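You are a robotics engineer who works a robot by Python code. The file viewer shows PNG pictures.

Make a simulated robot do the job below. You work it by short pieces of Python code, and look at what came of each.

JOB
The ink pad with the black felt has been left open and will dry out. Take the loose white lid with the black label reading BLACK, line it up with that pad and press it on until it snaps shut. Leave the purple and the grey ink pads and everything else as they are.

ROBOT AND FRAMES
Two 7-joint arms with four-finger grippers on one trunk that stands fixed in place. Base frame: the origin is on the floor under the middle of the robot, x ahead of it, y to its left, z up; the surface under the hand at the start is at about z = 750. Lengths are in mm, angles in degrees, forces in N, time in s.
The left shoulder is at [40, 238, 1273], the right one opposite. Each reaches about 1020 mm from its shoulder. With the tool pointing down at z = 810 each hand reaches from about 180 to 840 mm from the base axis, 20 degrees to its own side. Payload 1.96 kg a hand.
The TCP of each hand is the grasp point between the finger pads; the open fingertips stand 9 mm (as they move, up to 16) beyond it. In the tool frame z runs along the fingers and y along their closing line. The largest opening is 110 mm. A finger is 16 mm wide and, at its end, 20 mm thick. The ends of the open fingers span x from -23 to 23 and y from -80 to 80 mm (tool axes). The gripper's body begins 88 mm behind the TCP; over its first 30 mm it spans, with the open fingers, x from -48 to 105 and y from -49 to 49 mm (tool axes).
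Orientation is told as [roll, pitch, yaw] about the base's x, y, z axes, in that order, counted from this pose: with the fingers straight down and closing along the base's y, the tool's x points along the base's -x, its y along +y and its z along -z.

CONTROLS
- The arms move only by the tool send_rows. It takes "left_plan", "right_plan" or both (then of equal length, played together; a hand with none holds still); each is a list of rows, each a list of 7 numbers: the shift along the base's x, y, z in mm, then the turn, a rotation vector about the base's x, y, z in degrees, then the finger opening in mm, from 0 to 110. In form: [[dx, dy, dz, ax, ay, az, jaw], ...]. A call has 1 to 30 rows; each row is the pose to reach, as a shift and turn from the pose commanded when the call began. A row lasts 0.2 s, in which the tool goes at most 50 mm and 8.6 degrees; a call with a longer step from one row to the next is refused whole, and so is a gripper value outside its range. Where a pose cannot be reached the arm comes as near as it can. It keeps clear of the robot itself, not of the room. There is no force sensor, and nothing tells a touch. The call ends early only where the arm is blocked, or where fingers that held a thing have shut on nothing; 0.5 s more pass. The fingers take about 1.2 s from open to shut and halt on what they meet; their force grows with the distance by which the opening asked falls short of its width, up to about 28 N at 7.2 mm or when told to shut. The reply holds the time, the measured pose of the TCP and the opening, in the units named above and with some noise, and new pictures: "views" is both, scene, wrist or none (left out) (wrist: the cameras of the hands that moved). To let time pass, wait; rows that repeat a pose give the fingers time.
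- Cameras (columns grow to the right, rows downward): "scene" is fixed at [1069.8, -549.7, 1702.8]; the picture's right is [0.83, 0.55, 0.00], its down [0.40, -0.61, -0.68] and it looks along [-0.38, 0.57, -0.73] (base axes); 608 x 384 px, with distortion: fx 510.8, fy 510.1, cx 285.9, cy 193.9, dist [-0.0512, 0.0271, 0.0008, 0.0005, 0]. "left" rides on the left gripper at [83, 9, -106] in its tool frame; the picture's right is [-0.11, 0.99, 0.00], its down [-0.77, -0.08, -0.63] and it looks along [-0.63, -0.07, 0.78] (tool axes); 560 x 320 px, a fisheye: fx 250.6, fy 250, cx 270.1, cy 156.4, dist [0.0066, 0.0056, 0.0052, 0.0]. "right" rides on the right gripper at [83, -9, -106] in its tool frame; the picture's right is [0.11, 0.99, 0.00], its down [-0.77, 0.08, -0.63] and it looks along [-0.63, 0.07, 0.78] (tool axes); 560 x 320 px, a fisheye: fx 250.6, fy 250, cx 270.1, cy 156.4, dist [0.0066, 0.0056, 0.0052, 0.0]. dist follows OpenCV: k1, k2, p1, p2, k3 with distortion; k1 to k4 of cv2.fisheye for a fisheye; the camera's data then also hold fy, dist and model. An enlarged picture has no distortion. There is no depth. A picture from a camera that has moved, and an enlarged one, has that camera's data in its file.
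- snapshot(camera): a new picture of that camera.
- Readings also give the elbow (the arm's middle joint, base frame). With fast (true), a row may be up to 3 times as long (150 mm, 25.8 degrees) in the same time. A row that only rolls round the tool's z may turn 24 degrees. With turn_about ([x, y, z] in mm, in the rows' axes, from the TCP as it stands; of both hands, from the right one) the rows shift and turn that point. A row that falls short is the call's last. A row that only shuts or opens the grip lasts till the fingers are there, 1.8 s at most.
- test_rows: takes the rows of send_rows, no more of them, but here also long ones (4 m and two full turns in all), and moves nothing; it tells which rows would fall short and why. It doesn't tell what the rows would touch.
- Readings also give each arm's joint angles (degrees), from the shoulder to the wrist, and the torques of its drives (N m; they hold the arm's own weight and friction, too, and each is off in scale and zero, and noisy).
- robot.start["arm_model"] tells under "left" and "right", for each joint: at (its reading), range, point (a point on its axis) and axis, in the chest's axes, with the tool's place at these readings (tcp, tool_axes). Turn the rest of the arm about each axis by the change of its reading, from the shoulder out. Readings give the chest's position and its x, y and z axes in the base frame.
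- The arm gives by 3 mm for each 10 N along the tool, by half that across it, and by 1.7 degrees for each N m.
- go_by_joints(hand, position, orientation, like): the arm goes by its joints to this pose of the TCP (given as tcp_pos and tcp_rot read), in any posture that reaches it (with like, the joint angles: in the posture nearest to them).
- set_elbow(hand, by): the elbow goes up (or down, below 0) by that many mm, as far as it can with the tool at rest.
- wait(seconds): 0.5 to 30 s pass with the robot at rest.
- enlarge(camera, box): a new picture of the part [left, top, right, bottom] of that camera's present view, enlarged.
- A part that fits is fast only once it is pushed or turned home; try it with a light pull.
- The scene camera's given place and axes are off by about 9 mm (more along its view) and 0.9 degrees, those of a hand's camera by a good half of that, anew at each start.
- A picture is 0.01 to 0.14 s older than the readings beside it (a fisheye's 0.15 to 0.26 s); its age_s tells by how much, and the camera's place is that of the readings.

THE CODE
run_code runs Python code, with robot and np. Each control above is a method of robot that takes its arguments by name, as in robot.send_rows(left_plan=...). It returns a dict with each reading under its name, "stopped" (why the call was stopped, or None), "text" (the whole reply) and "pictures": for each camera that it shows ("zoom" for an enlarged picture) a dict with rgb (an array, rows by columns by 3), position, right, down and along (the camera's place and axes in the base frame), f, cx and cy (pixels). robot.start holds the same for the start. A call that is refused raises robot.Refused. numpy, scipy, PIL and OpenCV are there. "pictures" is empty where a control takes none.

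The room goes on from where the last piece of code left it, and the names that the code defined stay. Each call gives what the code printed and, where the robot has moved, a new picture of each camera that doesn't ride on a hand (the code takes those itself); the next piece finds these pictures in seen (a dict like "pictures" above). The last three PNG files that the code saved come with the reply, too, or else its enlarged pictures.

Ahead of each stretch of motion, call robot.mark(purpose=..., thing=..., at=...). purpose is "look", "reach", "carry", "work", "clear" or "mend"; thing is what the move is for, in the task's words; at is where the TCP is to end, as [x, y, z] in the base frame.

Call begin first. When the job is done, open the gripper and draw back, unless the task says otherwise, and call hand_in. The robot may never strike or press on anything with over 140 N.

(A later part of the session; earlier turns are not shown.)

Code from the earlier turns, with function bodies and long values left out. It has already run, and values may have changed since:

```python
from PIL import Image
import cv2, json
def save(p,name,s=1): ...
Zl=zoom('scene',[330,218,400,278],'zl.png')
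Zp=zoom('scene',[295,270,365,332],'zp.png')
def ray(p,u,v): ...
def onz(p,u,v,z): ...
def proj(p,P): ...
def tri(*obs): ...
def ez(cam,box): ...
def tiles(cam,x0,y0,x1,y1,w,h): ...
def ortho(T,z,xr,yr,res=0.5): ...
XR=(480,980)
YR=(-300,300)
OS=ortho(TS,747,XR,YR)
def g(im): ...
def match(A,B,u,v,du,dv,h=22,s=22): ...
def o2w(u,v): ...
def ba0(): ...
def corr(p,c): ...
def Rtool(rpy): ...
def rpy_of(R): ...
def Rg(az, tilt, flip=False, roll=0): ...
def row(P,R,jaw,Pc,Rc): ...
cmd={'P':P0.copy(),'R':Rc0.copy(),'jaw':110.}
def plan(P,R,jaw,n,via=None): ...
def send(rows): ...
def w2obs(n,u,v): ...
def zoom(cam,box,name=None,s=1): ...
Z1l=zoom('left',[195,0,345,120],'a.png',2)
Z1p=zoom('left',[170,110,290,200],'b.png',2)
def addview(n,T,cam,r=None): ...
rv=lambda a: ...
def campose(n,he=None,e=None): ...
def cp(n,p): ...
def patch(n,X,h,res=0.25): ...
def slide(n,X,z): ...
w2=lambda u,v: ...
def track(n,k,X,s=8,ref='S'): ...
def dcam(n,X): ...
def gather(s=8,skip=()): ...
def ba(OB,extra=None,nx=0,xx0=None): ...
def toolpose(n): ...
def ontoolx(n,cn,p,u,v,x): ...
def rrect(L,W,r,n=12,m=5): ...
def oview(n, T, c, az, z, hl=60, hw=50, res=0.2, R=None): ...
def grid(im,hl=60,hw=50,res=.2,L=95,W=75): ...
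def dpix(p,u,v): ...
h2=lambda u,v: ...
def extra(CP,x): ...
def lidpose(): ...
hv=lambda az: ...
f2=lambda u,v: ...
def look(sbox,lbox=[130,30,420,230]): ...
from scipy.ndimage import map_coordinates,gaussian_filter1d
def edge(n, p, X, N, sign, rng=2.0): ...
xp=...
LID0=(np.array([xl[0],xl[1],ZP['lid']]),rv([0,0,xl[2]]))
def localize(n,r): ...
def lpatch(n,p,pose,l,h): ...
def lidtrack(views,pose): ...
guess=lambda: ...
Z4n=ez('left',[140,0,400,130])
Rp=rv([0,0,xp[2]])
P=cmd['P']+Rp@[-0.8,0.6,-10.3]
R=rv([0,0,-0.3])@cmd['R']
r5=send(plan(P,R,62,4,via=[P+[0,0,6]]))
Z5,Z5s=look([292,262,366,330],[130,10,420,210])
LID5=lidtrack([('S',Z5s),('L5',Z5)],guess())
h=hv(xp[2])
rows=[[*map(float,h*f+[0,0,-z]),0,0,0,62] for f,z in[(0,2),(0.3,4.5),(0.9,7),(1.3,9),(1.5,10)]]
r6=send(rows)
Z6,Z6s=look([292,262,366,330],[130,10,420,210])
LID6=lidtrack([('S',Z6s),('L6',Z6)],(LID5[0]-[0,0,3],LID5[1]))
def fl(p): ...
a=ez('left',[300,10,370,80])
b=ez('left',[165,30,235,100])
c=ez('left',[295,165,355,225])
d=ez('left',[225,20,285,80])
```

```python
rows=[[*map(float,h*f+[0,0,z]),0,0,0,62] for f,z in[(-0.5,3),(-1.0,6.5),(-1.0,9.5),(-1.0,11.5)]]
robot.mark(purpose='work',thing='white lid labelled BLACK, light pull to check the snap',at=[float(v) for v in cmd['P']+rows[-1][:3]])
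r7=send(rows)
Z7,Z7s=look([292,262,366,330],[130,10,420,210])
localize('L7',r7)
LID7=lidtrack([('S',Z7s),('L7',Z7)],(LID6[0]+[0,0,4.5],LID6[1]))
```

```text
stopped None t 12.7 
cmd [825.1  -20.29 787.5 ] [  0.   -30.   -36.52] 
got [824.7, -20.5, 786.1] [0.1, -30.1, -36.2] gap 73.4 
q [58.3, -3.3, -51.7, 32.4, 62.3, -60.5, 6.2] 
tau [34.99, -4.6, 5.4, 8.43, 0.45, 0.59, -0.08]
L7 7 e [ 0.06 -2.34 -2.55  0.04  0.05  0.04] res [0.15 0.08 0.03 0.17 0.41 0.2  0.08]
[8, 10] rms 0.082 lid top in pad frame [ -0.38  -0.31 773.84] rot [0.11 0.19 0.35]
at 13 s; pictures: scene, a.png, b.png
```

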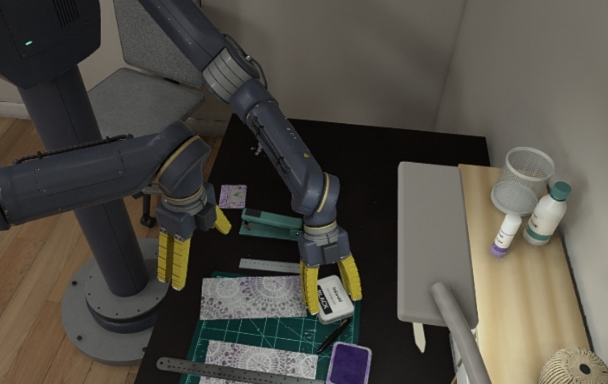

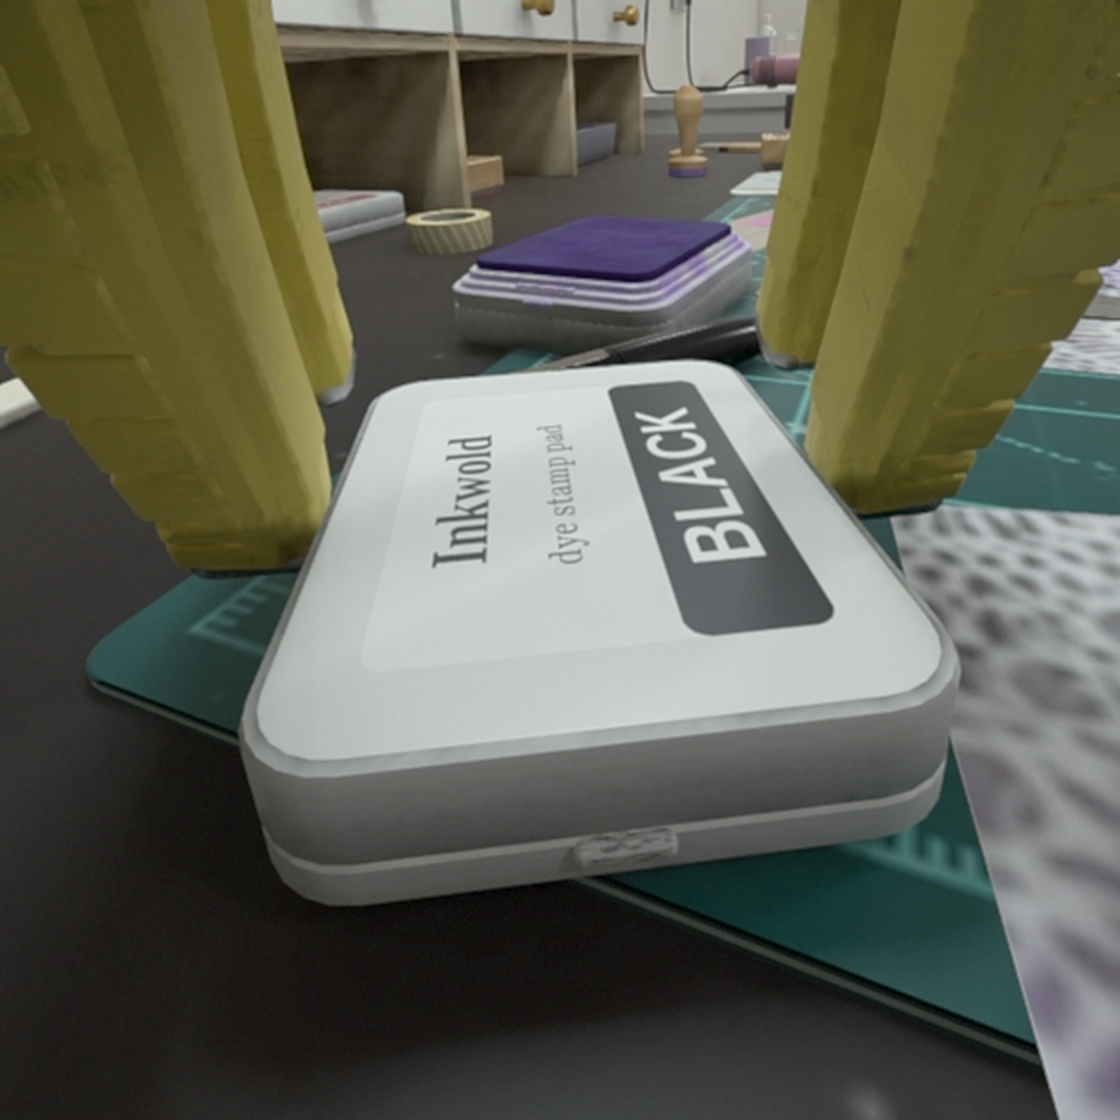

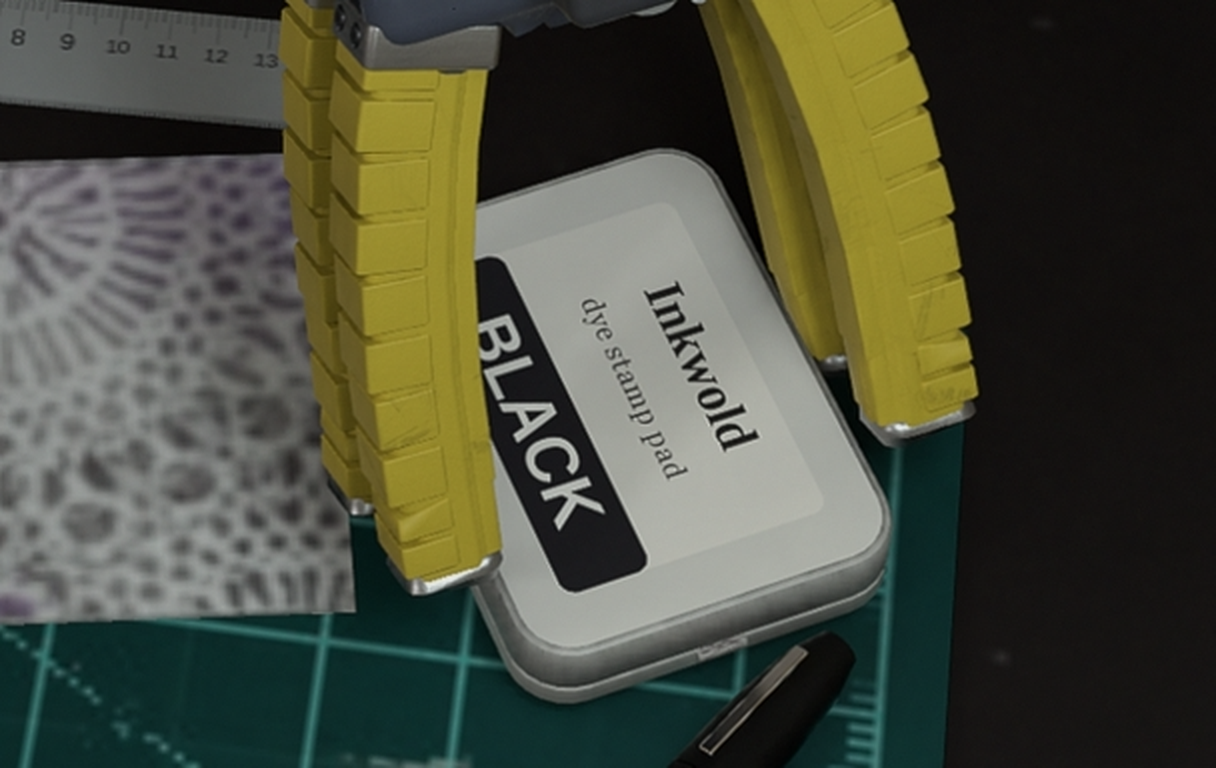

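```python
def prof(n,p,pose,l0,dl,along,rng,span=(8,20)):
    t=np.arange(rng[0],rng[1],0.04);G=cv2.cvtColor(p['rgb'],cv2.COLOR_RGB2GRAY).astype(float);acc=0
    for s_ in np.r_[np.linspace(*span,15),-np.linspace(*span,15)]:
        X=pose[0]+(np.array(l0)+t[:,None]*np.array(dl)+s_*np.array(along))@pose[1].T;uv=proj(cp(n,p),X)
        acc=acc+map_coordinates(G,[uv[:,1],uv[:,0]],order=1)/30
    a=gaussian_filter1d(acc,2,order=1,mode='nearest');A=np.abs(a)
    return [(round(float(t[i]),2),round(float(a[i]),1)) for i in range(1,len(t)-1) if A[i]>A[i-1] and A[i]>=A[i+1] and A[i]>0.35]
PAD=(np.array([xp[0],xp[1],759.5]),rv([0,0,xp[2]]))
print('pad edges on plane z=759.5')
print('S -x',prof('S',Zp,PAD,(0,0,0),(1,0,0),(0,1,0),(-52,-45)))
print('S +x',prof('S',Zp,PAD,(0,0,0),(1,0,0),(0,1,0),(44,53)))
print('L1 -x',prof('L1',Z1p,PAD,(0,0,0),(1,0,0),(0,1,0),(-60,-35)))
print('L4 -x',prof('L4',Z4n,PAD,(0,0,0),(1,0,0),(0,1,0),(-55,-38)))
print('lid on table, vertical at x=-48 / +48')
print(prof('L1',Z1l,LID0,(-48,0,0),(0,0,1),(0,1,0),(-16,3)));print(prof('S',Zl,LID0,(48,0,0),(0,0,1),(0,1,0),(-16,4)))
print('lid on pad')
for n,p,L in(('L5',Z5,LID5),('L6',Z6,LID6),('L7',Z7,LID7)):
    L=lidtrack([(n,p)],L);print(n,prof(n,p,L,(-48,0,0),(0,0,1),(0,1,0),(-22,3)))
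for n,p,L in(('S',Z5s,LID5),('S',Z6s,LID6),('S',Z7s,LID7)):
    print(n,prof(n,p,L,(48,0,0),(0,0,1),(0,1,0),(-22,4)))
```

```text
pad edges on plane z=759.5
S -x [(-49.44, -0.4), (-48.56, 6.5), (-47.6, -0.6), (-45.12, -2.4)]
S +x [(44.44, -2.5), (45.56, -3.8), (46.2, 5.8), (46.84, -0.5), (47.64, -0.4), (48.68, -4.5), (49.72, -0.6), (50.8, -2.3), (51.48, 0.6)]
L1 -x [(-55.44, 0.8), (-48.8, 3.2), (-47.2, 1.0), (-45.64, -3.3), (-44.72, 0.6), (-42.12, 2.0), (-40.72, 0.8), (-39.04, -2.2), (-35.16, 1.7)]
L4 -x [(-51.36, 4.1), (-48.72, 3.5), (-47.72, -0.7), (-46.16, -5.3), (-45.56, 4.8), (-44.08, 0.5), (-43.48, 0.4), (-42.8, -0.4), (-41.32, -4.2), (-40.76, 4.3), (-38.88, -1.5)]
lid on table, vertical at x=-48 / +48
[(-12.28, 1.4), (-0.8, 4.9), (1.0, -0.5), (1.56, 5.2)]
[(-11.92, 1.6), (-0.52, 1.1), (0.92, -1.1), (2.04, 2.1)]
lid on pad
[10] rms 0.018 lid top in pad frame [ -0.78   0.07 774.93] rot [0.01 0.28 0.24]
L5 [(-20.04, 2.5), (-15.64, 1.9), (-14.12, -2.4), (-12.4, -0.7), (-0.72, 5.1), (0.76, -0.6), (1.32, 4.8)]
[11] rms 0.017 lid top in pad frame [  0.45   0.11 771.44] rot [-0.09  0.17  0.09]
L6 [(-17.8, 2.6), (-13.28, 2.1), (-12.12, -3.9), (-0.72, 5.4), (-0.12, -0.4), (0.8, -0.6), (1.32, 4.9)]
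[10] rms 0.018 lid top in pad frame [ -0.17  -0.47 773.69] rot [0.13 0.15 0.28]
L7 [(-17.8, 2.9), (-13.24, 2.2), (-12.12, -3.9), (-0.72, 5.6), (-0.12, -0.4), (0.8, -0.6), (1.32, 5.1)]
S [(-19.2, 1.0), (-14.84, 1.6), (-12.64, -2.2), (-6.36, 0.4), (-0.48, 1.4), (1.56, -1.0), (2.96, 1.8)]
S [(-17.64, 0.9), (-13.52, 1.7), (-12.04, -2.8), (-10.56, 0.4), (-7.72, 0.4), (-7.24, 0.4), (-6.76, 0.4), (-6.28, 0.4), (-5.68, 0.4), (-5.28, 0.4), (-0.56, 1.3), (1.48, -0.9), (2.96, 1.7)]
S [(-17.84, 1.2), (-13.6, 1.8), (-12.08, -2.8), (-10.48, 0.5), (-7.8, 0.4), (-0.56, 1.3), (1.52, -0.9), (2.96, 1.7)]
at 13 s; pictures: none, as the robot has not moved
```

```python
rows=[[*map(float,h*f+[0,0,-z]),0,0,0,62] for f,z in[(0,2.5),(0.2,6.5),(0.7,11),(1.2,15),(1.6,18),(1.8,19.5)]]
robot.mark(purpose='work',thing='white lid labelled BLACK, press home on the black ink pad',at=[float(v) for v in cmd['P']+rows[-1][:3]])
r8=send(rows)
Z8,Z8s=look([292,262,366,330],[130,10,420,210])
localize('L8',r8)
LID8=lidtrack([('S',Z8s),('L8',Z8)],LID6)
L=lidtrack([('L8',Z8)],LID8);print(prof('L8',Z8,L,(-48,0,0),(0,0,1),(0,1,0),(-22,3)));print(prof('S',Z8s,LID8,(48,0,0),(0,0,1),(0,1,0),(-22,4)))
```

```text
stopped None t 14.3 
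cmd [826.55 -21.35 768.  ] [  0.   -30.   -36.52] 
got [827.6, -21.3, 780.5] [0.1, -30.0, -36.5] gap 77.9 
q [59.6, -5.6, -50.9, 25.8, 62.9, -57.4, 1.5] 
tau [18.64, -3.79, 1.39, 2.11, -0.09, -0.36, -0.06]
L8 5 e [-0.38 -0.54  0.63 -0.01  0.09  0.05] res [0.15 0.11 0.05 0.29 0.04]
[8, 9] rms 0.111 lid top in pad frame [  1.91  -0.02 771.23] rot [-0.22  0.12  0.14]
[9] rms 0.02 lid top in pad frame [  2.02  -0.23 771.13] rot [-0.24  0.13 -0.01]
[(-17.76, 2.5), (-13.24, 2.0), (-12.08, -3.7), (-0.68, 5.1), (0.8, -0.6), (1.32, 4.7)]
[(-17.56, 0.6), (-15.28, 0.4), (-13.52, 1.7), (-12.04, -2.8), (-10.52, 0.4), (-6.92, 0.4), (-5.8, 0.4), (-5.36, 0.4), (-4.92, 0.4), (-4.48, 0.4), (-0.56, 1.3), (1.52, -0.9), (2.96, 1.6)]
at 14 s; pictures: scene, a.png, b.png
```

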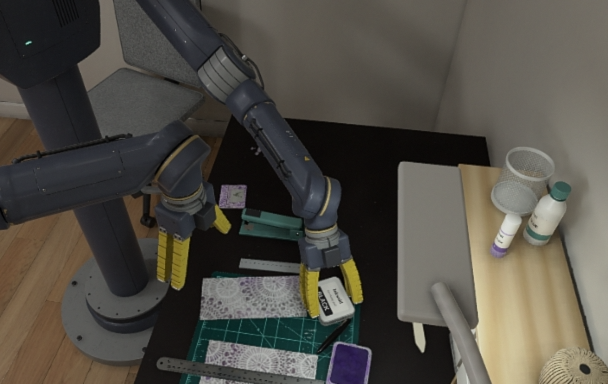

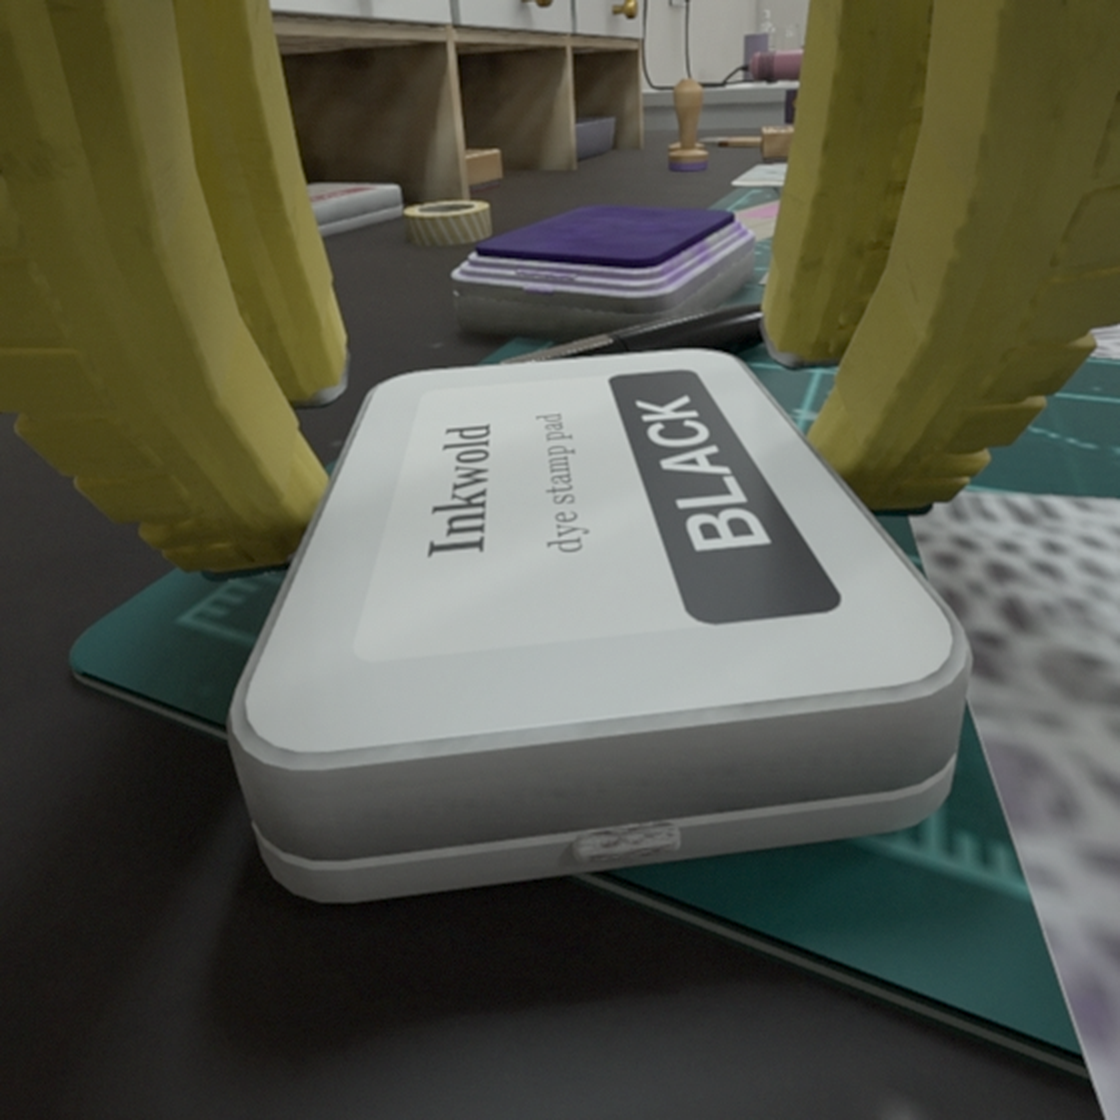

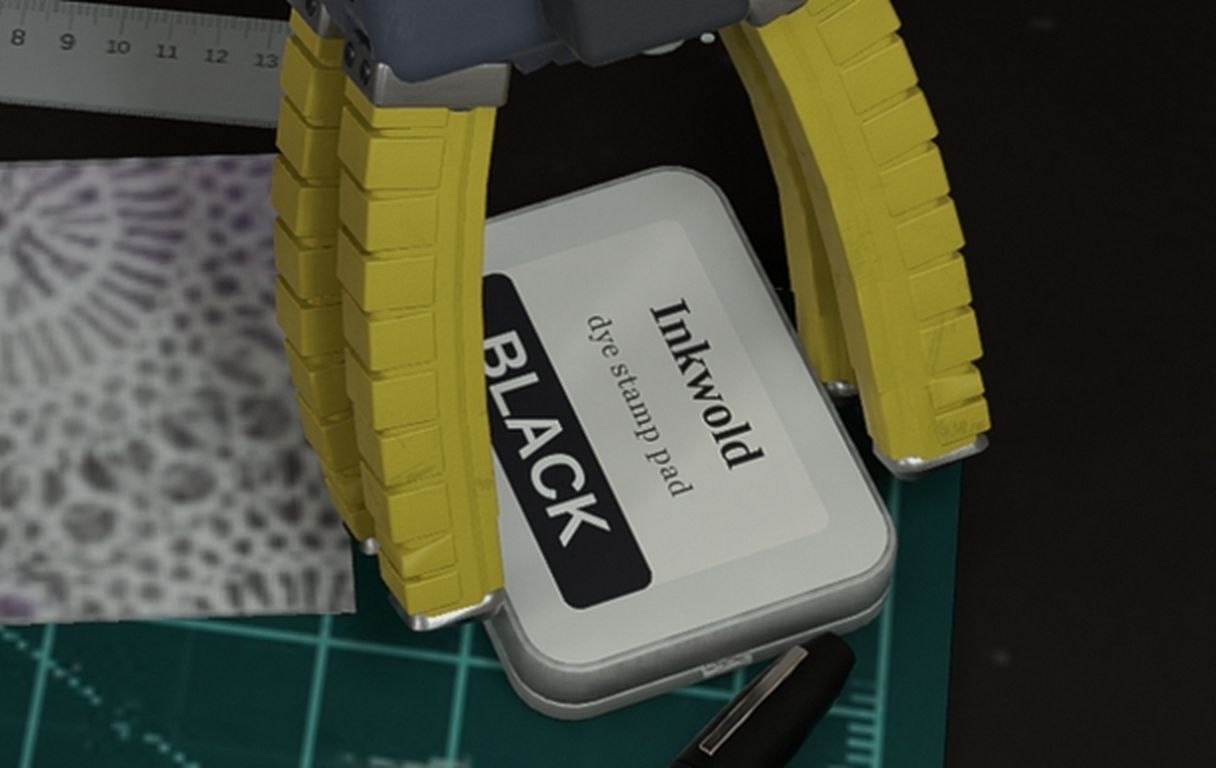

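```python
up=h*-1.5+[0,0,14.5]
rows=[[*map(float,up*0.5),0,0,0,62],[*map(float,up),0,0,0,62],[*map(float,up),0,0,0,92]]
end=up-h*110+[0,0,130];via=up-h*15+[0,0,80]
for t in np.linspace(0,1,9)[1:]:
    s=t*t*(3-2*t);q=(1-s)**2*up+2*s*(1-s)*via+s*s*end;rows.append([*map(float,q),0,0,0,float(92+18*s)])
print(robot.test_rows(left_plan=rows)['text'])
robot.mark(purpose='clear',thing='closed black ink pad',at=[float(v) for v in cmd['P']+end])
r9=send(rows)
Z9,Z9s=look([292,262,366,330],[150,0,400,170])
TS2=tiles('scene',150,130,430,384,120,76)
Image.fromarray(np.hstack([OS[:700,300:1100],ortho(TS2,747,XR,YR)[:700,300:1100]])).save('c.png')
```

```text
every row is in reach
stopped None t 17.2 
cmd [736.67  44.63 912.5 ] [  0.   -30.   -36.52] 
got [735.0, 45.3, 912.8] [0.1, -30.0, -36.5] gap 110.1 
q [53.1, 16.7, -51.0, 82.5, 71.8, -92.4, 38.0] 
tau [31.14, -1.55, 9.18, 7.16, 0.18, 0.3, -0.05]
at 17 s; pictures: scene, a.png, b.png, c.png
```

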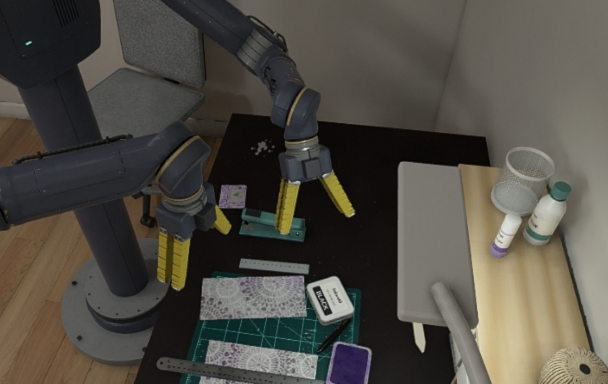

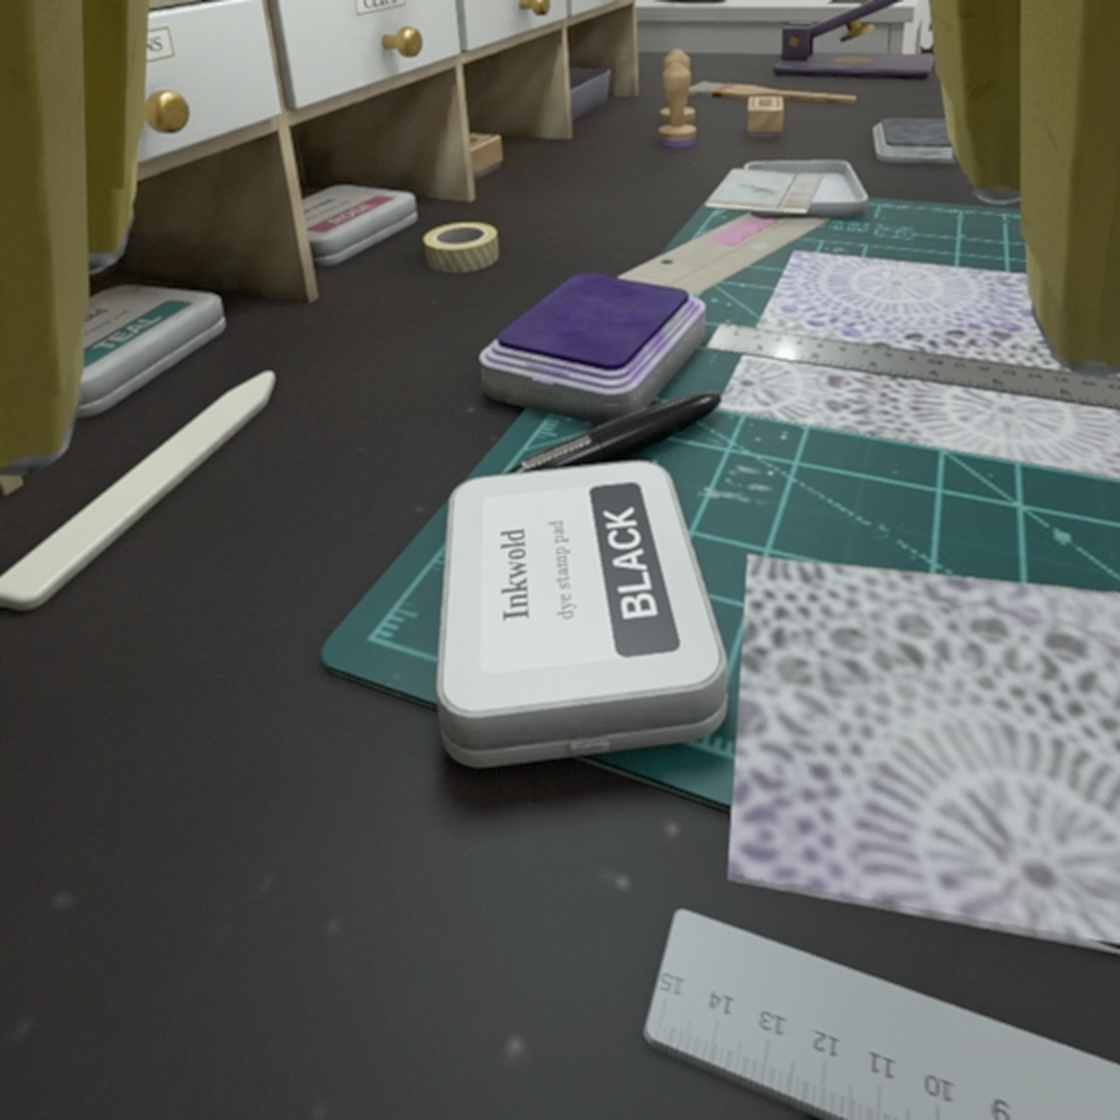

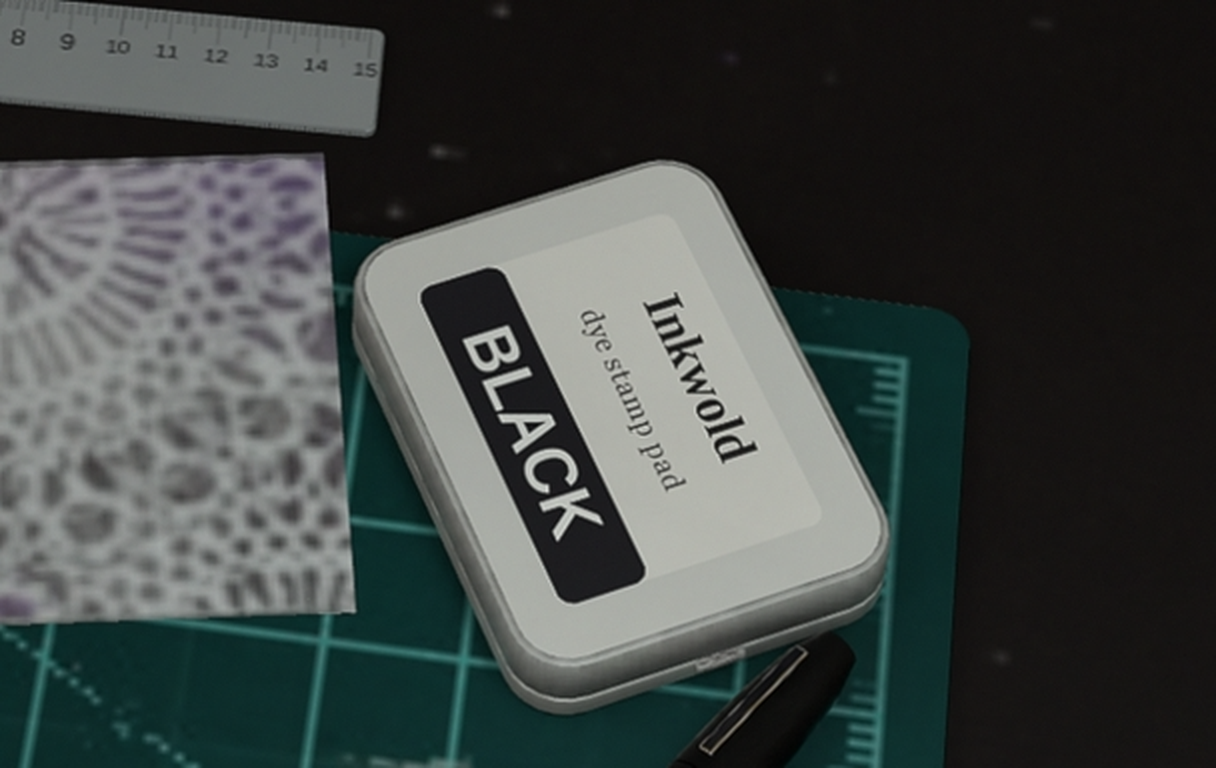

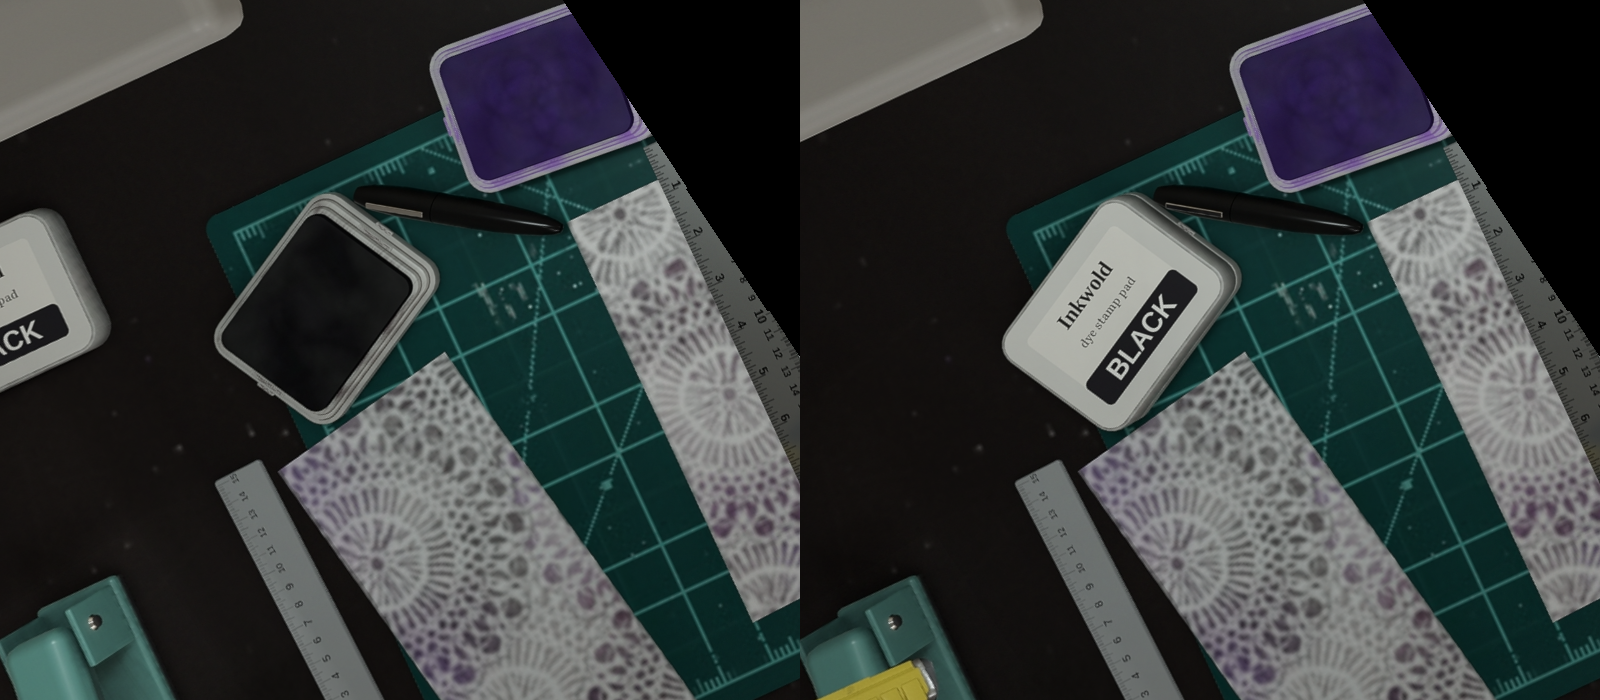

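Request:
hand_in()

```text
Handed in.
```

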